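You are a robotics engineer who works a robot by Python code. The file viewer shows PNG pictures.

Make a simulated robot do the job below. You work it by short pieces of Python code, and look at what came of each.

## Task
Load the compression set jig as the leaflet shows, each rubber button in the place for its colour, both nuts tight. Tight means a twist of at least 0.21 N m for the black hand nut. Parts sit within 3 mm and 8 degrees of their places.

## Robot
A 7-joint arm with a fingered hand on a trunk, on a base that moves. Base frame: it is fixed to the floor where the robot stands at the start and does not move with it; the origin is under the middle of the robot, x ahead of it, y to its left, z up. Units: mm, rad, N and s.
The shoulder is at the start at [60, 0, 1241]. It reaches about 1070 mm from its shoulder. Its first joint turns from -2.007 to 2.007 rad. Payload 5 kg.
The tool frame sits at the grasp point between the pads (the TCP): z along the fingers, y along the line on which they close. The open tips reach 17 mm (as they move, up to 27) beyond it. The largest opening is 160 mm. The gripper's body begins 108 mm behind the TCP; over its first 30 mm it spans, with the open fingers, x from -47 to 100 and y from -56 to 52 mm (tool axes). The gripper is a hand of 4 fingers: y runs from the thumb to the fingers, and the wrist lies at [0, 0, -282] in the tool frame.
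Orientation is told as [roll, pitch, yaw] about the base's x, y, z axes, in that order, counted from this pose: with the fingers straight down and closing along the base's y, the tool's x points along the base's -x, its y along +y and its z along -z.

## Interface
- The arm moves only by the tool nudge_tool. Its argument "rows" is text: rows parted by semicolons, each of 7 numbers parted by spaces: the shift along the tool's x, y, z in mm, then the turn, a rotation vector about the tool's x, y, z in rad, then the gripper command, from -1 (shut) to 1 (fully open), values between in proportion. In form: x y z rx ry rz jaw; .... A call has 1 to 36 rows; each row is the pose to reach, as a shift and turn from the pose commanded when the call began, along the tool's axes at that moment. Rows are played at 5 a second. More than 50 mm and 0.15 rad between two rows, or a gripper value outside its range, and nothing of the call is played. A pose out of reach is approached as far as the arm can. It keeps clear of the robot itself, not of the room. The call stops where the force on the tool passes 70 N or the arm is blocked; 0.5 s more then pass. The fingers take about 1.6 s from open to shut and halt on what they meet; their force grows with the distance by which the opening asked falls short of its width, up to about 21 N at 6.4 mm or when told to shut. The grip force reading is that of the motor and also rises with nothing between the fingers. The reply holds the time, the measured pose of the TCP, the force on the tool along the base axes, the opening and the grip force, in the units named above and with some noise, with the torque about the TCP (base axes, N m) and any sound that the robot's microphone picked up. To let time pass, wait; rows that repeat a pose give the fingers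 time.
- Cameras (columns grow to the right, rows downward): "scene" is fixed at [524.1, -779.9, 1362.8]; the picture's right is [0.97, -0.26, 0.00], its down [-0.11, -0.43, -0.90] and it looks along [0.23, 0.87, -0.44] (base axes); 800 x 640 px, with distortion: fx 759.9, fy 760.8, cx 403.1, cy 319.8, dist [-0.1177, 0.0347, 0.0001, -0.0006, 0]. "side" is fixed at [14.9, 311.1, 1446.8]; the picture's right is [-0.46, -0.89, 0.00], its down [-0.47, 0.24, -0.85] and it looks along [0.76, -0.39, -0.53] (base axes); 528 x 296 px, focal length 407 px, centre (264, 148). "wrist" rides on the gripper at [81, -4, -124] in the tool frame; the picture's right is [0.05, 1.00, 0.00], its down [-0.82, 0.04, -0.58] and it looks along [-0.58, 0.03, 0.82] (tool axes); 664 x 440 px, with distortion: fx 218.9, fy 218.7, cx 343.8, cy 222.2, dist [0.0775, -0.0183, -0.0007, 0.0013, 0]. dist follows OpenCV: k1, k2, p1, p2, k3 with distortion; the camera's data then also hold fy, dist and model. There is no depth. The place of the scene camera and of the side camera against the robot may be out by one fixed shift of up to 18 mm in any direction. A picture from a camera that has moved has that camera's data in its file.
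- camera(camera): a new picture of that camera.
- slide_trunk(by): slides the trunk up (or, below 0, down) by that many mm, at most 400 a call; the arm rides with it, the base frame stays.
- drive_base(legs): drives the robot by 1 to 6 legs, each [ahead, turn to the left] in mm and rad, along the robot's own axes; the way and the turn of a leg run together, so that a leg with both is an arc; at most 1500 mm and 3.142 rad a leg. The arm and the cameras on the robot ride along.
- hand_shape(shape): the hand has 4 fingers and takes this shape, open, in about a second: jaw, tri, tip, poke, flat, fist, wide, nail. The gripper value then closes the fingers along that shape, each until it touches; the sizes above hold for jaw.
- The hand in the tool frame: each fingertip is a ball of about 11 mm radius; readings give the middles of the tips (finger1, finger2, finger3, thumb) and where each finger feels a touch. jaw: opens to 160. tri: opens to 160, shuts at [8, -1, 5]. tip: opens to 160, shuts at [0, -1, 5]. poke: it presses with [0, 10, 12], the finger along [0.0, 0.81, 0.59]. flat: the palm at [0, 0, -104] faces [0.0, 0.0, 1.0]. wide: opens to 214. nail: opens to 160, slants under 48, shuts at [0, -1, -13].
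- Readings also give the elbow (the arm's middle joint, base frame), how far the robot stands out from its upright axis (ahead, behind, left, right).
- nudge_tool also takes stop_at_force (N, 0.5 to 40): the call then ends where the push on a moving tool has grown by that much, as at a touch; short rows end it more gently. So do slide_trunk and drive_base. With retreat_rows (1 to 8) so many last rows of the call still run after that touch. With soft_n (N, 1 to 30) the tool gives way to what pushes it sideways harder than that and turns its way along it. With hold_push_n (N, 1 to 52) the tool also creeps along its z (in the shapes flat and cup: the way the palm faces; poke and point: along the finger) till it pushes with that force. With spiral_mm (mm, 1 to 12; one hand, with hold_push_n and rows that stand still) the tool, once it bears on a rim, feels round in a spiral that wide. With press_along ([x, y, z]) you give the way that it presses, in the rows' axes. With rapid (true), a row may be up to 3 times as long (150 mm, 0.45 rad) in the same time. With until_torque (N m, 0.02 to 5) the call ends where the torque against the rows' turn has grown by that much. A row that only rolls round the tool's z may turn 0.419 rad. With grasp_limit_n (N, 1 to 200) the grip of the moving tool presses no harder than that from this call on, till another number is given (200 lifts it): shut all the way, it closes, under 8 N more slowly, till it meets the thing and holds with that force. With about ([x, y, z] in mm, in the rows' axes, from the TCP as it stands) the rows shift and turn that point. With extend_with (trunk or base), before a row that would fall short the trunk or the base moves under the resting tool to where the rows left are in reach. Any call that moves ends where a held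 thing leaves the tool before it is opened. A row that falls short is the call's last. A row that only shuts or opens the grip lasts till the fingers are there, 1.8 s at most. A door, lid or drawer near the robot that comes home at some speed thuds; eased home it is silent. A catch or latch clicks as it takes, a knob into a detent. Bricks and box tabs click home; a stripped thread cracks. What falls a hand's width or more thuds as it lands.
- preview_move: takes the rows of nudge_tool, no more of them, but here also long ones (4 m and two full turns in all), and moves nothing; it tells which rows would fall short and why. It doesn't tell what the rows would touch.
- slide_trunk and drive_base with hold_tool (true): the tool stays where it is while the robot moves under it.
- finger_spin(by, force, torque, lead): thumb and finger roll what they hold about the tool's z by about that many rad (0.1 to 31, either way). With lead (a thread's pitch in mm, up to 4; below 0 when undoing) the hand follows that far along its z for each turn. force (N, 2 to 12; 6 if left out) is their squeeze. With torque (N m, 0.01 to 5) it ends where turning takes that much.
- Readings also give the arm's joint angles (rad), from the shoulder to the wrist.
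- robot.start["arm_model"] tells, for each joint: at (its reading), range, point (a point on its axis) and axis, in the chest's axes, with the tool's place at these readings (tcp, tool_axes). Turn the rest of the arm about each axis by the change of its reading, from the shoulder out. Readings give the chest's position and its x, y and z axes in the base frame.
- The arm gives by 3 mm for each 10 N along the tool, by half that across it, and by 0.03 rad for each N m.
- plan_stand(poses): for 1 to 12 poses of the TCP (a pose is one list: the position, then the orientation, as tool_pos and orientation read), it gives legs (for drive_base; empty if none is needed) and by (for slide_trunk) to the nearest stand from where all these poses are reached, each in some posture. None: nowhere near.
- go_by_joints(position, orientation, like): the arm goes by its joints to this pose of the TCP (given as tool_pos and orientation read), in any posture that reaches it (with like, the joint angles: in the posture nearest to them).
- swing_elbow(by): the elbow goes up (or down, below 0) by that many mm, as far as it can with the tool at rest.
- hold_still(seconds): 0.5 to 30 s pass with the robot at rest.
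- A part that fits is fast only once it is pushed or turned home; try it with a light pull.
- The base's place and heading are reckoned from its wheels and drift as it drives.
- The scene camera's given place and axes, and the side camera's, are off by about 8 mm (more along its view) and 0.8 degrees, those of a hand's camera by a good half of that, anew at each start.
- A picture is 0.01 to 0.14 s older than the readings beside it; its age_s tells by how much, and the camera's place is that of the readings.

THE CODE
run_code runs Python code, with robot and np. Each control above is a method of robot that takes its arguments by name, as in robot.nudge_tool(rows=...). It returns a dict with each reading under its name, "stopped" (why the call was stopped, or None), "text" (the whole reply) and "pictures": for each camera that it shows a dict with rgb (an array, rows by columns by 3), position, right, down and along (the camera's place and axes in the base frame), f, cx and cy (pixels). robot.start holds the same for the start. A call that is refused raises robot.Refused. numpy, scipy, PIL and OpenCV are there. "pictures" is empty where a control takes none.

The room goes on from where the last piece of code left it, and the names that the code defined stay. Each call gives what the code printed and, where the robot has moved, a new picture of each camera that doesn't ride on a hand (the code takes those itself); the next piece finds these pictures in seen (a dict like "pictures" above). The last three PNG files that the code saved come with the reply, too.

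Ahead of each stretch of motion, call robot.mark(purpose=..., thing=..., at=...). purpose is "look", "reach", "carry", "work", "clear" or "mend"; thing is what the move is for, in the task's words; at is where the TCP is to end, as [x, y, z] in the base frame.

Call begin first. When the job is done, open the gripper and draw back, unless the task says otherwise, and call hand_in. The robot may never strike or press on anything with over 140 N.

Request:
begin()

```text
The code runs in /workdir/runs/start0.
time_s: 0.0
tool_pos: [410.8, -266.4, 1122.8]
orientation: [0.001, 0.001, -0.001]
ft_force: [0.0, 0.1, 0.1]
torque: [-0.01, 0.01, 0.02]
opening: 160.0
finger_force: 0.1
shape: jaw
fingertips: [[29.9, 89.8, 7.2], [-0.3, 89.6, 6.8], [-29.7, 90.1, 7.2], [-0.2, -92.1, 4.0]]
joint angles: [0.679, 0.173, 0.031, 2.058, -0.293, 1.065, -2.501]
elbow: [143.5, -64.7, 1614.0]
trunk travel left (down, up): [-850.0, 140.0]
robot x, y, heading: [2.9, 2.4, -0.003]
stands out: [477.0, 302.0, 345.0, 375.0]
chest position: [0.0, 0.3, 1241.0]
chest axes: [[1.0, 0.0, 0.0], [0.0, 1.0, 0.0], [0.0, 0.0, 1.0]]
at 0 s; pictures: scene, side
```

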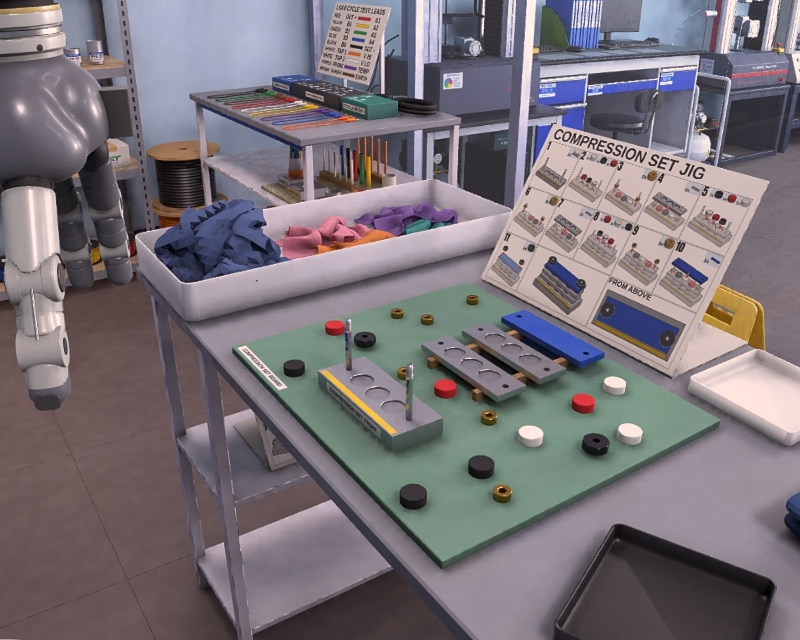

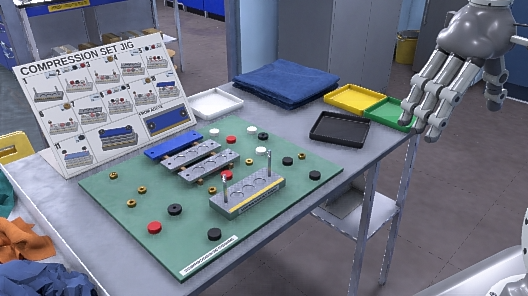

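```python
from PIL import Image
import cv2
print(robot.start.keys())
print(robot.start['text'])
print(robot.start['arm_model'])
P=robot.start['pictures']
for k,v in P.items():
    print(k,{a:b for a,b in v.items() if a!='rgb'})
def crop(img,box,s,name):
    im=Image.fromarray(img).crop(box); im=im.resize((int(im.width*s),int(im.height*s)),Image.LANCZOS); im.save(name)
sc=P['scene']['rgb']
crop(sc,(470,110,780,390),4.5,'leaf.png')
crop(sc,(230,270,730,570),3,'mat.png')
w=robot.camera(camera='wrist')
print(w['text'])
Image.fromarray(w['pictures']['wrist']['rgb']).save('w.png')
```

```text
dict_keys(['stopped', 'text', 'time_s', 'tool_pos', 'orientation', 'ft_force', 'torque', 'opening', 'finger_force', 'shape', 'fingertips', 'joint angles', 'elbow', 'trunk travel left (down, up)', 'robot x, y, heading', 'stands out', 'chest position', 'chest axes', 'pictures', 'arm_model'])
time_s: 0.0
tool_pos: [410.8, -266.4, 1122.8]
orientation: [0.001, 0.001, -0.001]
ft_force: [0.0, 0.1, 0.1]
torque: [-0.01, 0.01, 0.02]
opening: 160.0
finger_force: 0.1
shape: jaw
fingertips: [[29.9, 89.8, 7.2], [-0.3, 89.6, 6.8], [-29.7, 90.1, 7.2], [-0.2, -92.1, 4.0]]
joint angles: [0.679, 0.173, 0.031, 2.058, -0.293, 1.065, -2.501]
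elbow: [143.5, -64.7, 1614.0]
trunk travel left (down, up): [-850.0, 140.0]
robot x, y, heading: [2.9, 2.4, -0.003]
stands out: [477.0, 302.0, 345.0, 375.0]
chest position: [0.0, 0.3, 1241.0]
chest axes: [[1.0, 0.0, 0.0], [0.0, 1.0, 0.0], [0.0, 0.0, 1.0]]
{'at': [0.67876, 0.17296, 0.03089, 2.05809, -0.29374, 1.06517, -2.50158], 'range': [[-1.95477, 1.95477], [-0.31416, 2.70526], [-2.56563, 2.56563], [0.03491, 2.56563], [-2.86234, 2.86234], [-2.86234, 2.86234], [-3.00197, 3.00197]], 'point': [[60.0, 0.0, -99.9], [60.0, 0.0, 0.1], [75.5, -12.5, 114.4], [142.8, -65.3, 374.4], [241.5, -139.7, 328.5], [410.3, -266.5, 164.5], [410.3, -266.5, 94.5]], 'axis': [[0.0, 0.0, -1.0], [0.6279, 0.7783, 0.0], [0.1339, -0.108, 0.9851], [0.6039, 0.7971, 0.0053], [0.6316, -0.4744, -0.6133], [0.6945, 0.5171, -0.5003], [0.0, -0.0003, -1.0]], 'slides': [False, False, False, False, False, False, False], 'tcp': [410.3, -266.6, -117.2], 'tool_axes': [[-1.0, 0.0, 0.0], [0.0, 1.0, -0.0003], [0.0, -0.0003, -1.0]]}
scene {'position': array([ 524.1, -779.9, 1362.8]), 'right': array([ 0.966 , -0.2584,  0.    ]), 'down': array([-0.1146, -0.4286, -0.8962]), 'along': array([ 0.2316,  0.8658, -0.4436]), 'f': 759.9, 'cx': 403.1, 'cy': 319.8, 'fy': 760.8, 'dist': array([-1.177e-01,  3.470e-02,  1.000e-04, -6.000e-04,  0.000e+00]), 'model': 'radial', 'age_s': 0.091}
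wrist {'position': array([ 327.4, -270.4, 1249.1]), 'right': array([-5.080e-02,  9.987e-01, -5.000e-04]), 'down': array([0.8154, 0.0418, 0.5773]), 'along': array([ 0.5766,  0.0288, -0.8165]), 'f': 218.9, 'cx': 343.8, 'cy': 222.2, 'fy': 218.7, 'dist': array([ 0.0775, -0.0183, -0.0007,  0.0013,  0.    ]), 'model': 'radial', 'age_s': 0.043}
side {'position': array([  14.9,  311.1, 1446.8]), 'right': array([-0.4572, -0.8894,  0.    ]), 'down': array([-0.4693,  0.2412, -0.8494]), 'along': array([ 0.7555, -0.3883, -0.5277]), 'f': 406.6, 'cx': 264.0, 'cy': 148.0, 'age_s': 0.071}
taken
at 0 s; pictures: leaf.png, mat.png, w.png
```

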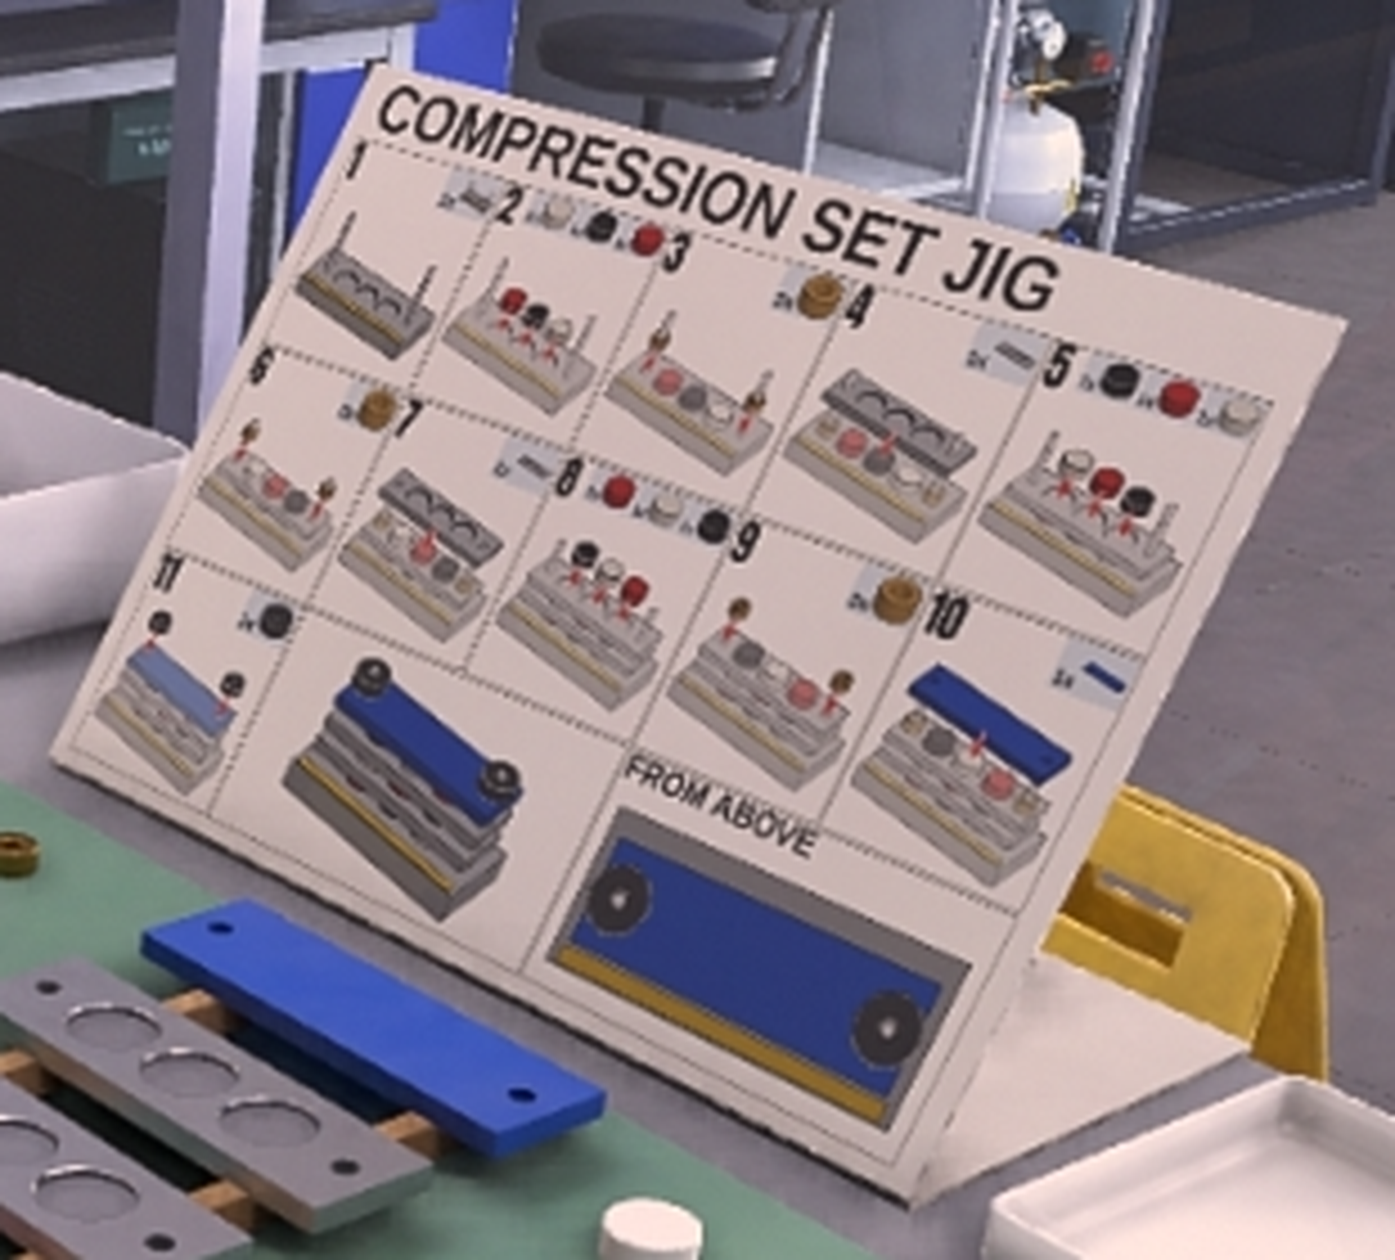

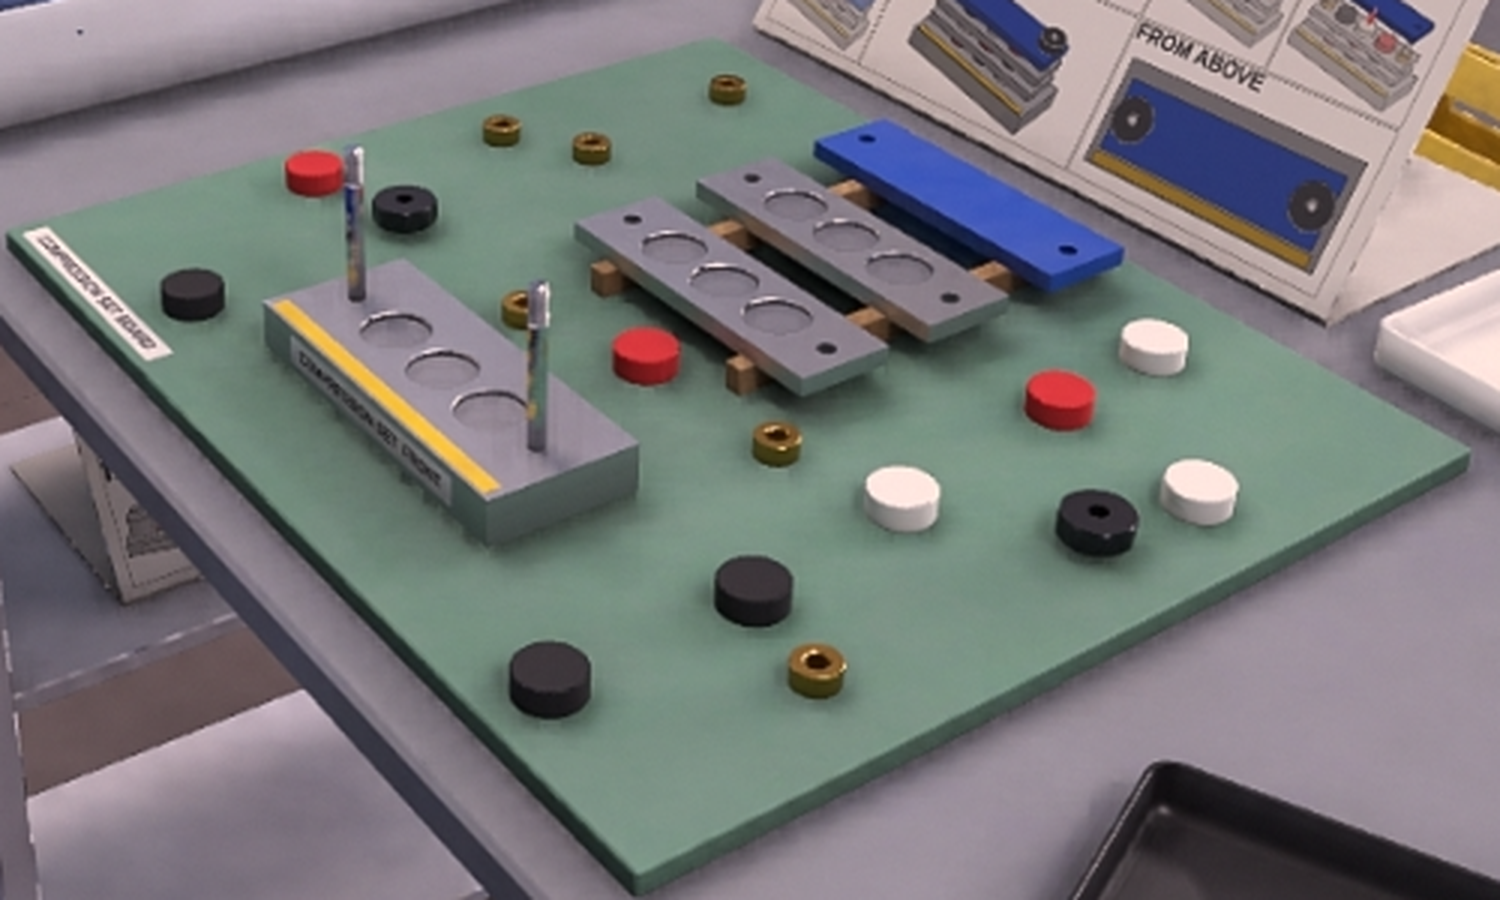

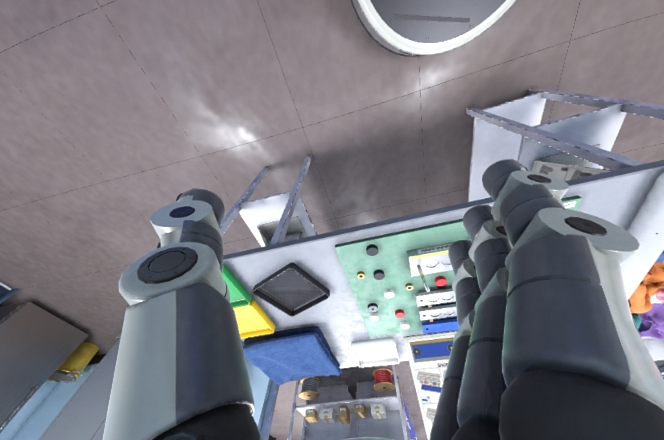

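```python
def avg(cam,n=8):
    ims=[];
    for i in range(n):
        p=robot.camera(camera=cam)['pictures'][cam]; ims.append(p['rgb'].astype(np.float32))
    p=dict(p); p['rgb']=np.clip(np.mean(ims,0),0,255).astype(np.uint8); return p
S0=avg('scene'); D0=avg('side'); W0=avg('wrist')
src=np.float32([[553.5,124.5],[769.5,181],[673,378],[481,279]])
dst=np.float32([[0,0],[1500,0],[1500,1100],[0,1100]])
H=cv2.getPerspectiveTransform(src,dst)
Image.fromarray(cv2.warpPerspective(S0['rgb'],H,(1500,1100),flags=cv2.INTER_CUBIC)).save('leaf.png')
crop(D0['rgb'],(70,100,360,290),5,'side.png')
crop(D0['rgb'],(0,20,210,190),7,'side2.png')
```

```text
at 0 s; pictures: leaf.png, side.png, side2.png
```

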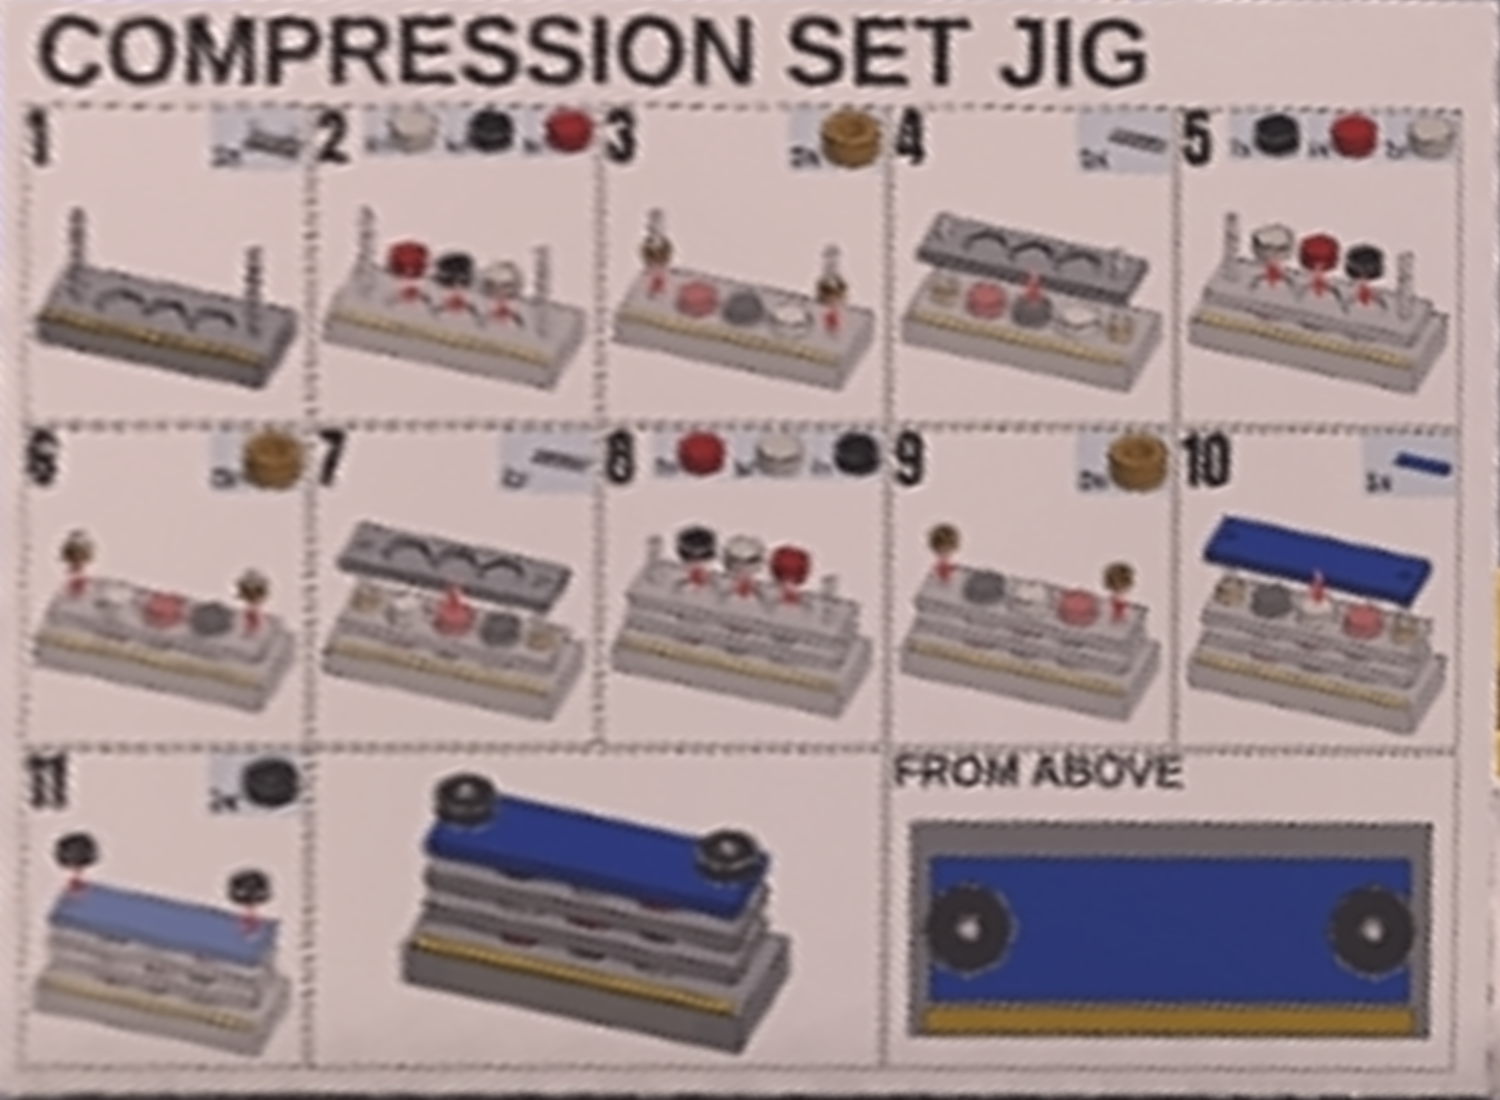

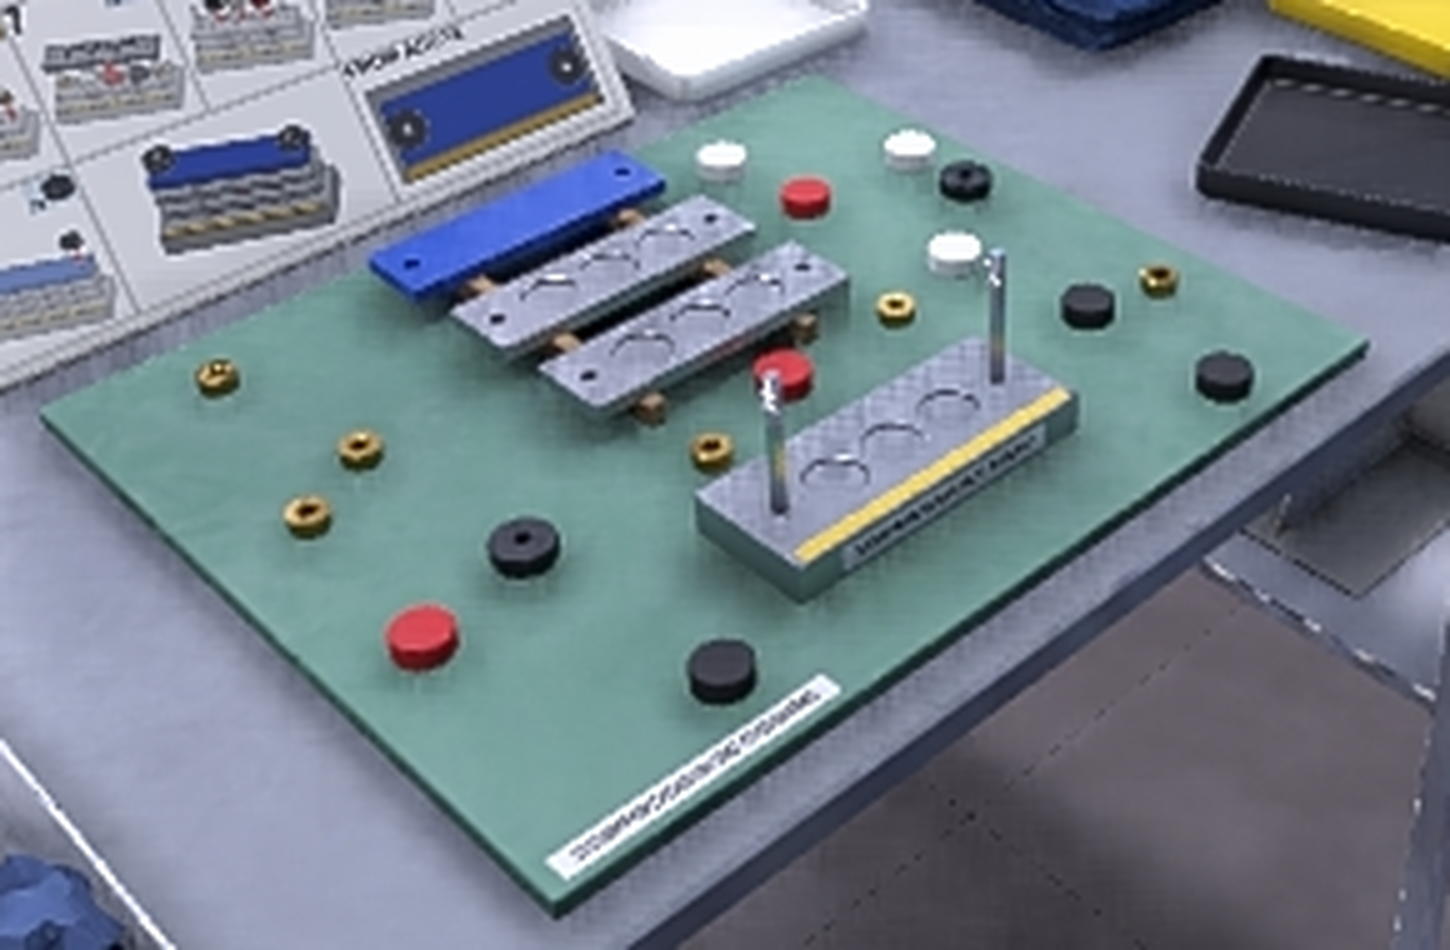

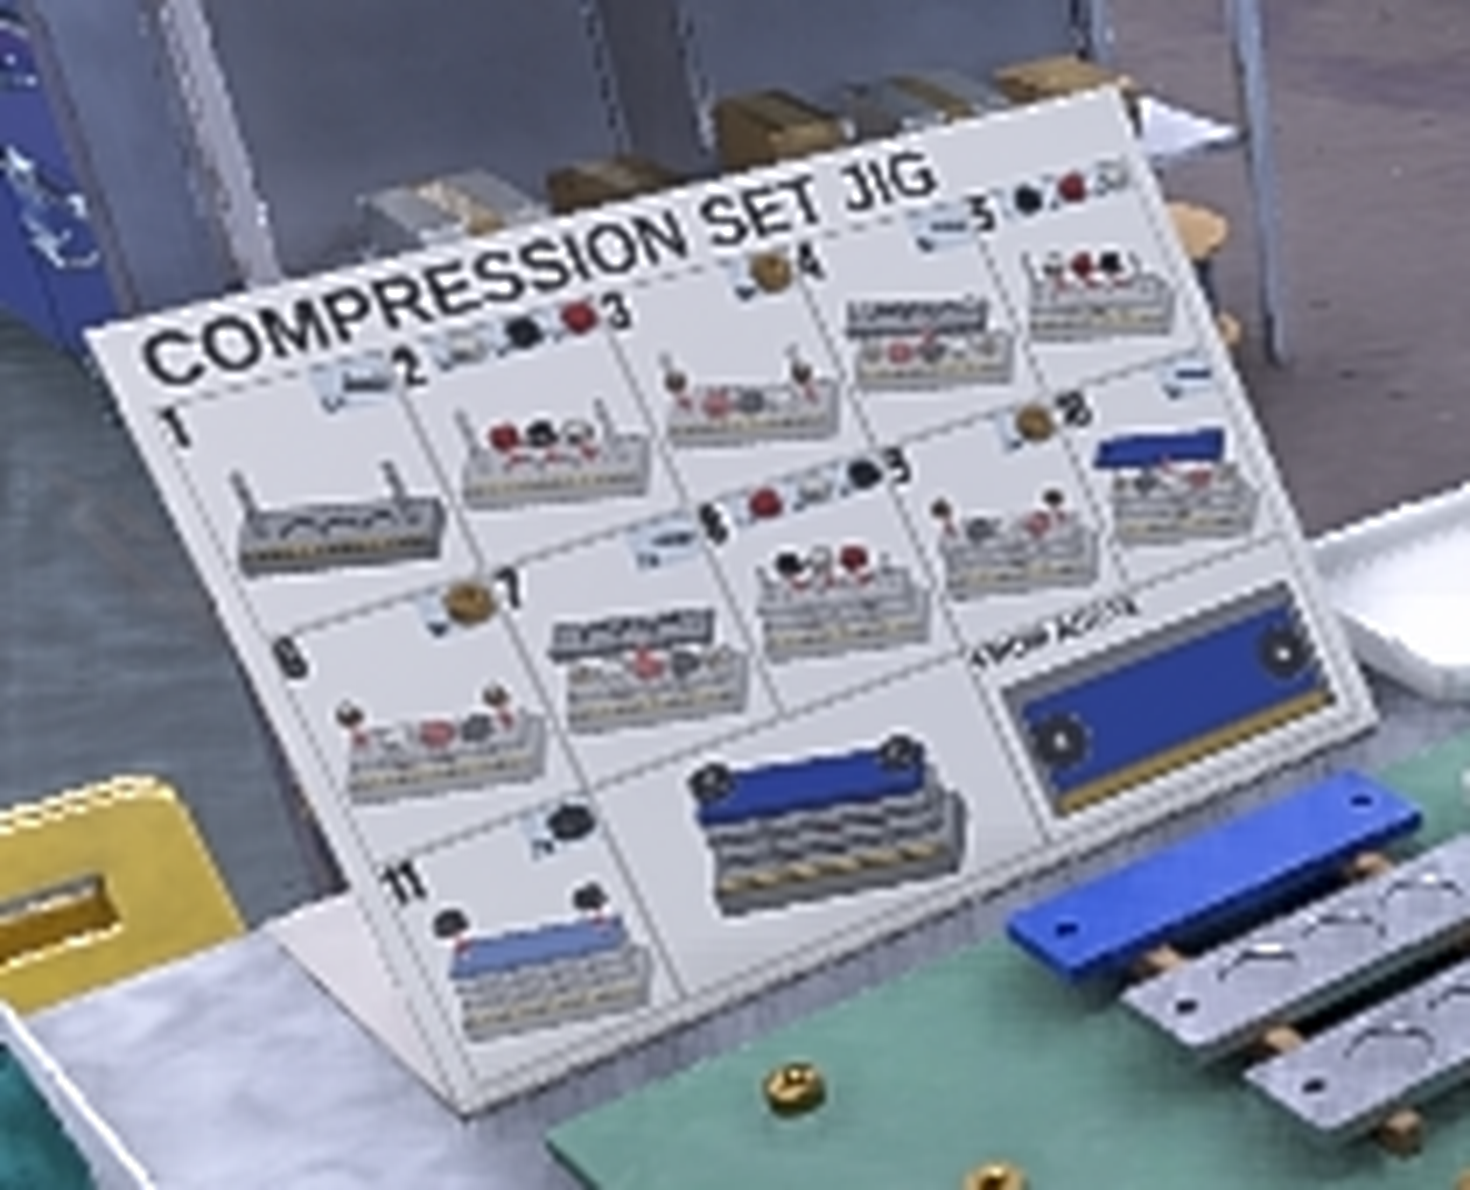

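```python
from scipy.spatial.transform import Rotation as Rot
from scipy.optimize import least_squares
def KD(p):
    K=np.array([[p['f'],0,p['cx']],[0,p.get('fy',p['f']),p['cy']],[0,0,1.]])
    return K,np.array(p.get('dist',np.zeros(5)),float)
def Rc(p):
    R=np.array([p['right'],p['down'],p['along']],float); u,s,vt=np.linalg.svd(R); return u@vt
def ray(p,uv):
    K,D=KD(p)
    n=cv2.undistortPointsIter(np.array([[uv]],float),K,D,None,None,(3,50,1e-9))[0,0]
    d=Rc(p).T@np.array([n[0],n[1],1.]); return d/np.linalg.norm(d)
def proj(p,X):
    K,D=KD(p); X=np.atleast_2d(np.array(X,float))
    c=(X-p['position'])@Rc(p).T
    return cv2.projectPoints(c,np.zeros(3),np.zeros(3),K,D)[0][:,0,:]
def onz(p,uv,z):
    d=ray(p,uv); return p['position']+d*(z-p['position'][2])/d[2]
def tri(obs):
    A=np.zeros((3,3));b=np.zeros(3)
    for p,uv in obs:
        d=ray(p,uv);M=np.eye(3)-np.outer(d,d);A+=M;b+=M@p['position']
    X=np.linalg.solve(A,b)
    return X,[np.linalg.norm(np.cross(X-p['position'],ray(p,uv))) for p,uv in obs]
C={'redA':((315,165),(422,628)),'blackA':((192,285),(722,660)),'nutA':((404,199),(522,538)),
'sp1':((502,124),(307,509)),'sp2':((591,141),(360,443)),'sp3':((727,83),(216,370)),'sp4':((520,302),(712,445)),
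'redB':((646,346),(783,366)),'sp5':((777,435),(896,302)),'whiteA':((902,486),(954,246)),'redC':((1060,388),(805,191)),
'whiteB':((1154,337),(721,154)),'whiteC':((1199,480),(909,143)),'nutB':((1098,511),(965,174)),'blackB':((754,578),(1087,298)),
'blackC':((550,666),(1224,368)),'sp6':((817,660),(1158,274)),'studLt':((354,149),(771,375)),'studLb':((357,297),(780,512)),
'studRt':((540,284),(996,252)),'studRb':((537,447),(997,381)),'p1L':((632,219),(589,375)),'p1R':((826,348),(803,267)),
'p2L':((752,178),(497,318)),'p2R':((949,298),(710,218)),'p3L':((867,138),(411,263)),'p3R':((1067,250),(622,172)),
'mNL':((8,234),(556,905)),'mNR':((640,880),(1368,342)),'mFR':((1469,453),(812,75)),'mFL':((712,38),(42,412)),
'pkL':((396,329),(836,472)),'pkM':((443,367),(891,438)),'pkR':((490,408),(947,405))}
OBS={k:(np.array(a)/3+[229.5,269.5],np.array(b)/5+[69.5,99.5]) for k,(a,b) in C.items()}
X0={}
for k,(a,b) in OBS.items():
    X,e=tri([(S0,a),(D0,b)]); X0[k]=X; print(k,X.round(1),np.round(e,1))
```

```text
redA [688.3 223.5 856.6] [2.6 2.6]
blackA [612.9 118.3 856.8] [2.4 2.4]
nutA [721.8 170.1 859.9] [2.5 2.5]
sp1 [791.2 249.9 854.8] [3.2 3.2]
sp2 [829.4 217.4 855.3] [2.9 2.9]
sp3 [920.8 267.6 855.3] [3.6 3.6]
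sp4 [752.4  69.3 855.1] [2.6 2.6]
redB [793.9  15.5 857.2] [2.6 2.6]
sp5 [824.7 -61.1 854.8] [2.1 2.1]
whiteA [ 857.2 -111.5  857.3] [1.8 1.8]
redC [950.  -62.7 856.8] [1.8 1.8]
whiteB [1009.9  -35.2  857.1] [2.8 2.8]
whiteC [ 971.9 -139.5  857.5] [2.1 2.1]
nutB [ 921.1 -150.8  859.8] [1.7 1.7]
blackB [ 781.2 -151.3  856.5] [1.2 1.2]
blackC [ 695.4 -180.6  856.6] [0.8 0.8]
sp6 [ 787.3 -198.9  854.2] [1.1 1.1]
studLt [678.9  64.9 941.7] [2. 2.]
studLb [677.6  65.7 869.3] [1.1 1.1]
studRt [723.2 -66.1 941.8] [1.3 1.3]
studRb [722.  -66.3 869. ] [0.9 0.9]
p1L [816.2 107.9 868. ] [2.4 2.4]
p1R [859.8 -23.5 867.9] [1.8 1.8]
p2L [884.9 133.8 867.8] [2.7 2.7]
p2R [928.2   2.4 867.8] [2.4 2.4]
p3L [955.6 159.9 868.3] [2.9 2.9]
p3R [998.9  28.7 867.6] [2.5 2.5]
mNL [535.3 214.9 842.6] [2. 2.]
mNR [ 698.8 -273.   841.8] [0.1 0.1]
mFR [1105.7 -134.   842.5] [2.7 2.7]
mFL [941.  349.5 844.4] [3. 3.]
pkL [688.4  33.1 871.3] [2.1 2.1]
pkM [ 7.009e+02 -3.000e-01  8.705e+02] [2.1 2.1]
pkR [712.  -35.  870.4] [2.2 2.2]
at 0 s; pictures: none, as the robot has not moved
```

```python
Image.fromarray(cv2.resize(W0['rgb'],None,fx=2.2,fy=2.2,interpolation=cv2.INTER_CUBIC)).save('w.png')
for n,uv in [('base front',(430,55)),('base l',(352,0)),('base r',(515,0))]:
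    print(n,[onz(W0,uv,z).round(0) for z in (100,200,300,400)])
for n,uv in [('legR1',(268,167)),('legR2',(310,157)),('legL1',(468,112)),('legL2',(535,93))]:
    print(n,onz(W0,uv,0).round(0))
print('table edge',onz(S0,(466,638),836).round(0),onz(S0,(142,275),836).round(0))
print('leaflet',tri([(S0,(481,279)),(D0,(467/7,20+1118/7))]),tri([(S0,(673,378)),(D0,(1378/7,20+722/7))]),tri([(S0,(553.5,124.5)),(D0,(85/7,20+330/7))]),tri([(S0,(769.5,181)),(D0,(1118/7,20+88/7))]))
yaw0=0.324-np.pi/2
poses=[[*X0[k][:2],z,0,0,yaw0] for k in ('whiteB','sp3','blackA','blackC','whiteC','pkM') for z in (855,990)]
print(robot.plan_stand(poses=poses)['text'])
```

```text
base front [array([292.,  76., 100.]), array([295.,  46., 200.]), array([298.,  16., 300.]), array([301., -14., 400.])]
base l [array([ 153., -251.,  100.]), array([ 168., -253.,  200.]), array([ 183., -254.,  300.]), array([ 198., -256.,  400.])]
base r [array([134., 332., 100.]), array([151., 279., 200.]), array([168., 227., 300.]), array([184., 175., 400.])]
legR1 [ 836. -691.    0.]
legR2 [ 762. -443.    0.]
legL1 [502. 360.   0.]
legL2 [417. 637.   0.]
table edge [ 693. -359.  836.] [392. 545. 836.]
leaflet (array([976.37527422, 374.06088842, 836.2718437 ]), [np.float64(2.975671625379935), np.float64(2.9756716253797424)]) (array([1114.41889182,  -17.38623362,  835.63005932]), [np.float64(2.377853327678697), np.float64(2.3778533276787237)]) (array([1116.49492854,  422.45652002, 1093.23889654]), [np.float64(4.228263154523955), np.float64(4.2282631545240825)]) (array([1251.34157986,   29.76135285, 1092.61118131]), [np.float64(1.9239594354248508), np.float64(1.9239594354244942)])
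legs: [[0.0, -0.244], [309.2, 0.0], [0.0, 0.244]]
by: 0.0
at 0 s; pictures: scene, side, w.png
```

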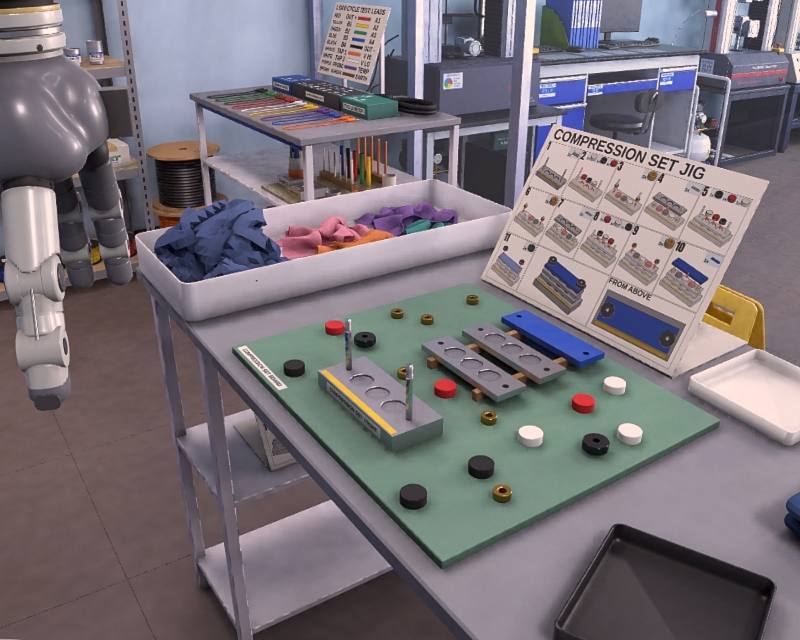

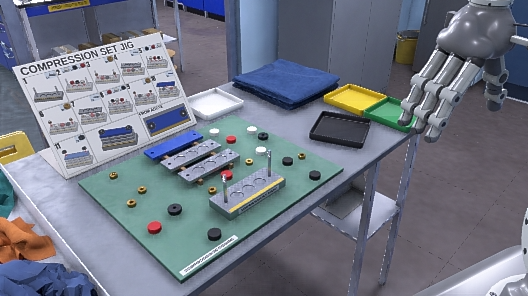

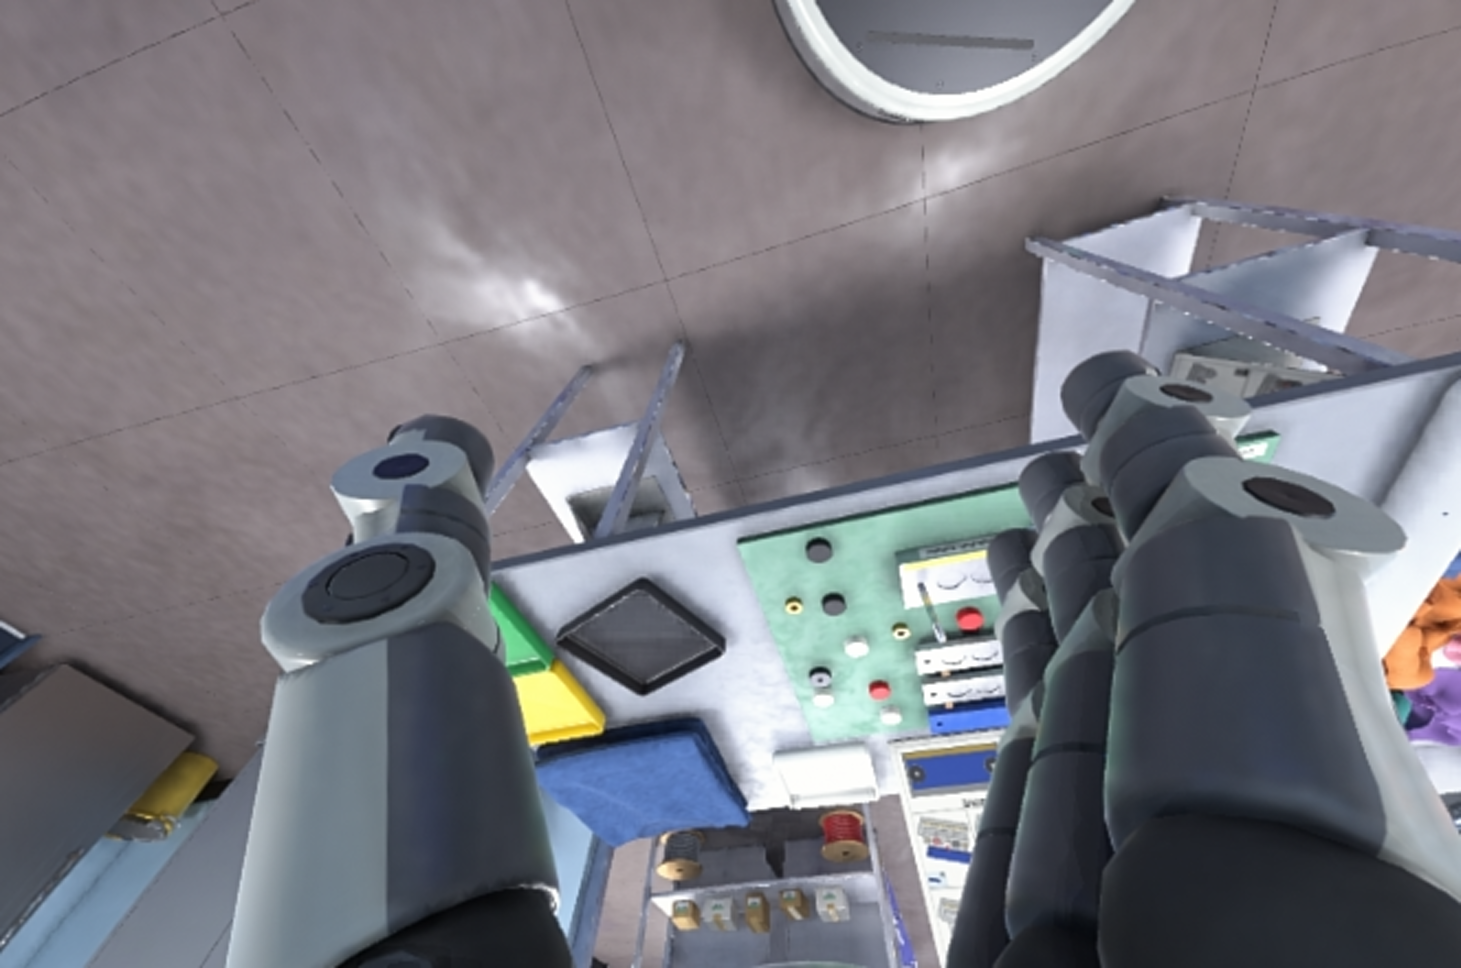

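```python
for d in (240,260,280,300,320):
    poses=[[X0[k][0]-d,X0[k][1],z,0,0,yaw0] for k in ('whiteB','sp3','blackA','blackC','whiteC','pkM') for z in (858,960)]
    print(d,robot.plan_stand(poses=poses)['text'].replace('\n',' | '))
```

```text
240 legs: [[0.0, -0.785], [106.1, 0.0], [0.0, 0.785]] | by: 0.0
260 legs: [[0.0, -0.785], [106.1, 0.0], [0.0, 0.524]] | by: 0.0
280 legs: [[0.0, -0.464], [167.7, 0.0], [0.0, 0.464]] | by: -300.0
300 legs: [[0.0, -1.571], [75.0, 0.0], [0.0, 1.571]] | by: 0.0
320 legs: [[0.0, -1.571], [75.0, 0.0], [0.0, 1.571]] | by: 0.0
at 0 s; pictures: scene, side
```

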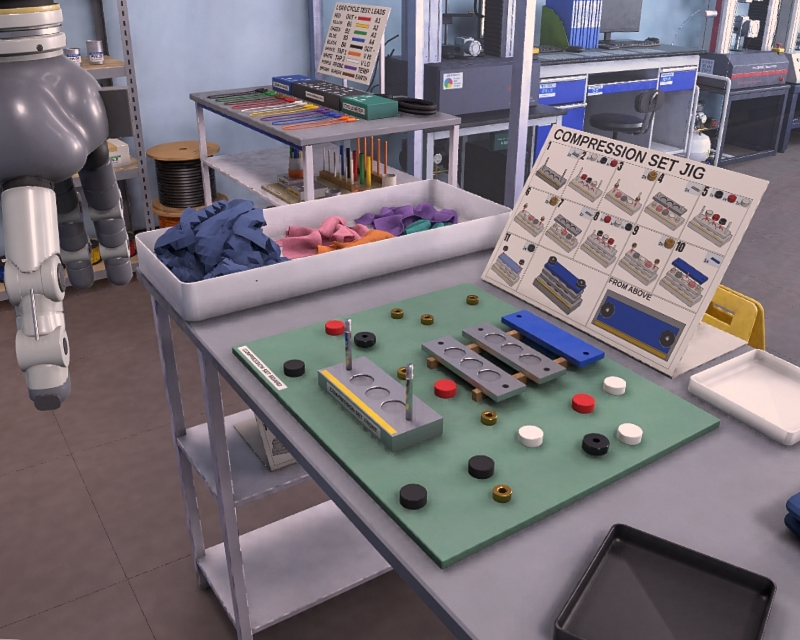

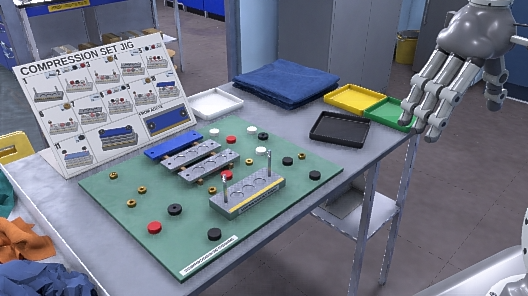

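```python
AM=robot.start['arm_model']
def fk(q):
    T=np.eye(4)
    for i in range(7):
        a=np.array(AM['axis'][i]);p=np.array(AM['point'][i]);R=Rot.from_rotvec(a/np.linalg.norm(a)*(q[i]-AM['at'][i])).as_matrix()
        Ti=np.eye(4);Ti[:3,:3]=R;Ti[:3,3]=p-R@p;T=T@Ti
        if i==2: el=T[:3,:3]@np.array(AM['point'][3])+T[:3,3]
    return T[:3,:3]@np.array(AM['tcp'])+T[:3,3],T[:3,:3]@np.array(AM['tool_axes']).T,el
R00=np.diag([-1.,1,-1])
def Rtool(o): return Rot.from_euler('xyz',o).as_matrix()@R00
lo=np.array(AM['range'])[:,0];hi=np.array(AM['range'])[:,1]
def ik(p,o,q0=None):
    q0=np.array(AM['at'] if q0 is None else q0);Rt=Rtool(o)
    def f(q):
        pp,R,_=fk(q);return np.r_[pp-p,300*Rot.from_matrix(R@Rt.T).as_rotvec(),2*(q[2]),0.01*(q-q0)]
    r=least_squares(f,q0,bounds=(lo,hi));return r.x,np.linalg.norm(r.fun[:6])
for k in ('whiteB','sp3','blackA','blackC','whiteC','pkM'):
    for z in (858,960):
        p=np.array([X0[k][0]-270,X0[k][1],z])
        q,e=ik(p-[0,0,1241],[0,0,yaw0])
        print(k,z,q.round(2),round(e,1),robot.plan_stand(poses=[[*p,0,0,yaw0]])['text'].replace('\n',' | '))
```

```text
whiteB 858 [ 0.05  1.11 -0.    1.2  -0.26  0.97 -0.63] 0.0 legs: [[75.0, 0.0]] | by: 0.0
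whiteB 960 [ 0.05  0.95 -0.    1.24 -0.3   1.12 -0.68] 0.0 legs: [[75.0, 0.0]] | by: 0.0
sp3 858 [-0.43  1.04 -0.    1.36 -0.23  0.86 -0.13] 0.0 legs: [[75.0, 0.0]] | by: 0.0
sp3 960 [-0.43  0.87 -0.    1.39 -0.28  1.03 -0.17] 0.0 legs: [[75.0, 0.0]] | by: 0.0
blackA 858 [-0.4   0.62 -0.    2.49  0.03  0.03  0.03] 0.0 legs: [] | by: 0.0
blackA 960 [-0.4   0.28 -0.    2.54 -0.09  0.37 -0.02] 0.0 legs: [] | by: 0.0
blackC 858 [ 0.46  0.7  -0.    2.21 -0.07  0.27 -0.85] 0.0 legs: [] | by: 0.0
blackC 960 [ 0.46  0.43 -0.    2.25 -0.14  0.53 -0.92] 0.0 legs: [] | by: 0.0
whiteC 858 [ 0.21  1.06 -0.    1.32 -0.23  0.89 -0.77] 0.0 legs: [[75.0, 0.0]] | by: 0.0
whiteC 960 [ 0.21  0.89 -0.    1.36 -0.28  1.05 -0.82] 0.0 legs: [[75.0, 0.0]] | by: 0.0
pkM 858 [ 0.    0.66 -0.    2.32 -0.05  0.18 -0.37] 0.0 legs: [] | by: 0.0
pkM 960 [ 0.    0.37 -0.    2.36 -0.12  0.47 -0.45] 0.0 legs: [] | by: 0.0
at 0 s; pictures: scene, side
```

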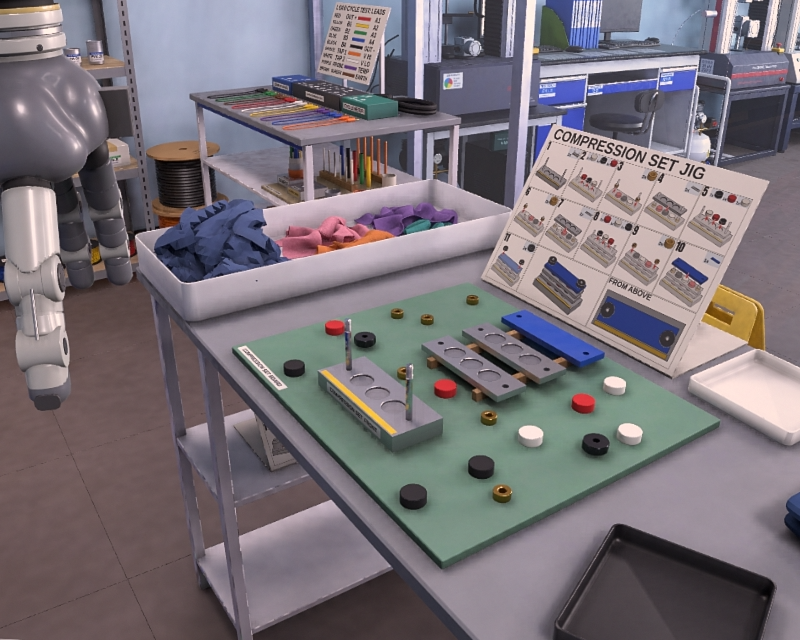

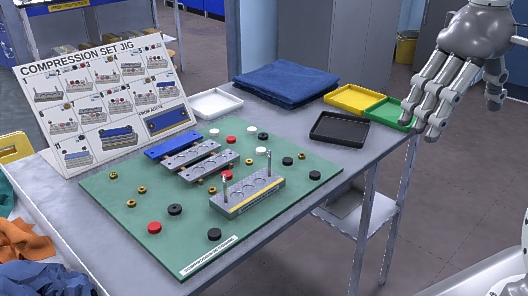

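```python
st=dict(robot.start)
def row_to(p,o,jaw,p0,R0):
    d=R0.T@(np.array(p,float)-p0); rv=Rot.from_matrix(R0.T@Rtool(o)).as_rotvec()
    return ' '.join('%.3f'%x for x in d)+' '+' '.join('%.5f'%x for x in rv)+' %.4f'%jaw
p0=np.array(st['tool_pos']);R0=Rtool(st['orientation'])
for d in (230,260,290):
  for k in ('whiteB','sp3','blackA'):
    rows=';'.join(row_to([X0[k][0]-d,X0[k][1],z],[0,0,yaw0],1,p0,R0) for z in (980,858))
    print(d,k,robot.preview_move(rows=rows)['text'])
for tz in (1241,1141,1041):
  for k in ('whiteB','blackA','pkM'):
    for z in (858,980):
        q,e=ik(np.array([X0[k][0]-260,X0[k][1],z-tz]),[0,0,yaw0]);print(tz,k,z,q.round(2),round(e,1))
```

```text
230 whiteB every row is in reach
fingertips at the last pose, as now bent (base frame): [[855.0, 22.0, 852.0], [865.0, -7.0, 852.0], [874.0, -35.0, 852.0], [692.0, -65.0, 855.0]]
230 sp3 every row is in reach
fingertips at the last pose, as now bent (base frame): [[766.0, 324.0, 851.0], [775.0, 296.0, 852.0], [785.0, 268.0, 852.0], [603.0, 238.0, 854.0]]
230 blackA every row is in reach
fingertips at the last pose, as now bent (base frame): [[458.0, 175.0, 851.0], [468.0, 146.0, 851.0], [477.0, 118.0, 852.0], [295.0, 88.0, 854.0]]
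260 whiteB every row is in reach
fingertips at the last pose, as now bent (base frame): [[825.0, 22.0, 852.0], [835.0, -7.0, 852.0], [844.0, -35.0, 852.0], [662.0, -65.0, 855.0]]
260 sp3 every row is in reach
fingertips at the last pose, as now bent (base frame): [[736.0, 324.0, 851.0], [745.0, 296.0, 852.0], [755.0, 268.0, 852.0], [573.0, 238.0, 854.0]]
260 blackA every row is in reach
fingertips at the last pose, as now bent (base frame): [[428.0, 175.0, 851.0], [438.0, 146.0, 851.0], [447.0, 118.0, 852.0], [265.0, 88.0, 854.0]]
290 whiteB every row is in reach
fingertips at the last pose, as now bent (base frame): [[795.0, 22.0, 852.0], [805.0, -7.0, 852.0], [814.0, -35.0, 852.0], [632.0, -65.0, 855.0]]
290 sp3 every row is in reach
fingertips at the last pose, as now bent (base frame): [[706.0, 324.0, 851.0], [715.0, 296.0, 852.0], [725.0, 268.0, 852.0], [543.0, 238.0, 854.0]]
290 blackA would fall short: row 1, 2 (row 1: joint 4 at its end (1 is at the shoulder); short by 142.0 mm and 0.419 rad; another posture of the arm reaches the last pose; with extend_with the robot looks for a place from which the rows are in reach)
fingertips at the last pose, as now bent (base frame): [[398.0, 175.0, 851.0], [408.0, 146.0, 851.0], [417.0, 118.0, 851.0], [235.0, 88.0, 854.0]]
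1241 whiteB 858 [ 0.05  1.14 -0.    1.15 -0.27  1.   -0.64] 0.0
1241 whiteB 980 [ 0.05  0.94 -0.    1.18 -0.33  1.19 -0.7 ] 0.0
1241 blackA 858 [-0.38  0.63 -0.    2.47 -0.    0.05  0.04] 0.0
1241 blackA 980 [-0.38  0.23 -0.    2.51 -0.12  0.46 -0.06] 0.0
1241 pkM 858 [ 0.    0.67 -0.    2.29 -0.05  0.21 -0.38] 0.0
1241 pkM 980 [ 0.    0.34 -0.    2.33 -0.14  0.55 -0.47] 0.0
1141 whiteB 858 [ 0.05  0.97 -0.    1.19 -0.31  1.15 -0.69] 0.0
1141 whiteB 980 [ 0.05  0.83 -0.    1.13 -0.4   1.4  -0.77] 0.0
1141 blackA 858 [-0.38  0.3  -0.    2.51 -0.1   0.38 -0.04] 0.0
1141 blackA 980 [-0.38 -0.04  0.    2.45 -0.22  0.85 -0.16] 0.0
1141 pkM 858 [ 0.    0.4  -0.    2.33 -0.12  0.48 -0.45] 0.0
1141 pkM 980 [ 0.    0.11  0.    2.27 -0.23  0.88 -0.56] 0.0
1041 whiteB 858 [ 0.05  0.85 -0.    1.15 -0.38  1.35 -0.76] 0.0
1041 whiteB 980 [ 0.05  0.77 -0.    0.98 -0.5   1.67 -0.88] 0.0
1041 blackA 858 [-0.38  0.01  0.    2.47 -0.2   0.76 -0.14] 0.0
1041 blackA 980 [-0.38 -0.21  0.    2.32 -0.34  1.22 -0.28] 0.0
1041 pkM 858 [ 0.    0.16  0.    2.29 -0.21  0.81 -0.53] 0.0
1041 pkM 980 [ 0.   -0.04  0.    2.15 -0.33  1.21 -0.66] 0.0
at 0 s; pictures: scene, side
```

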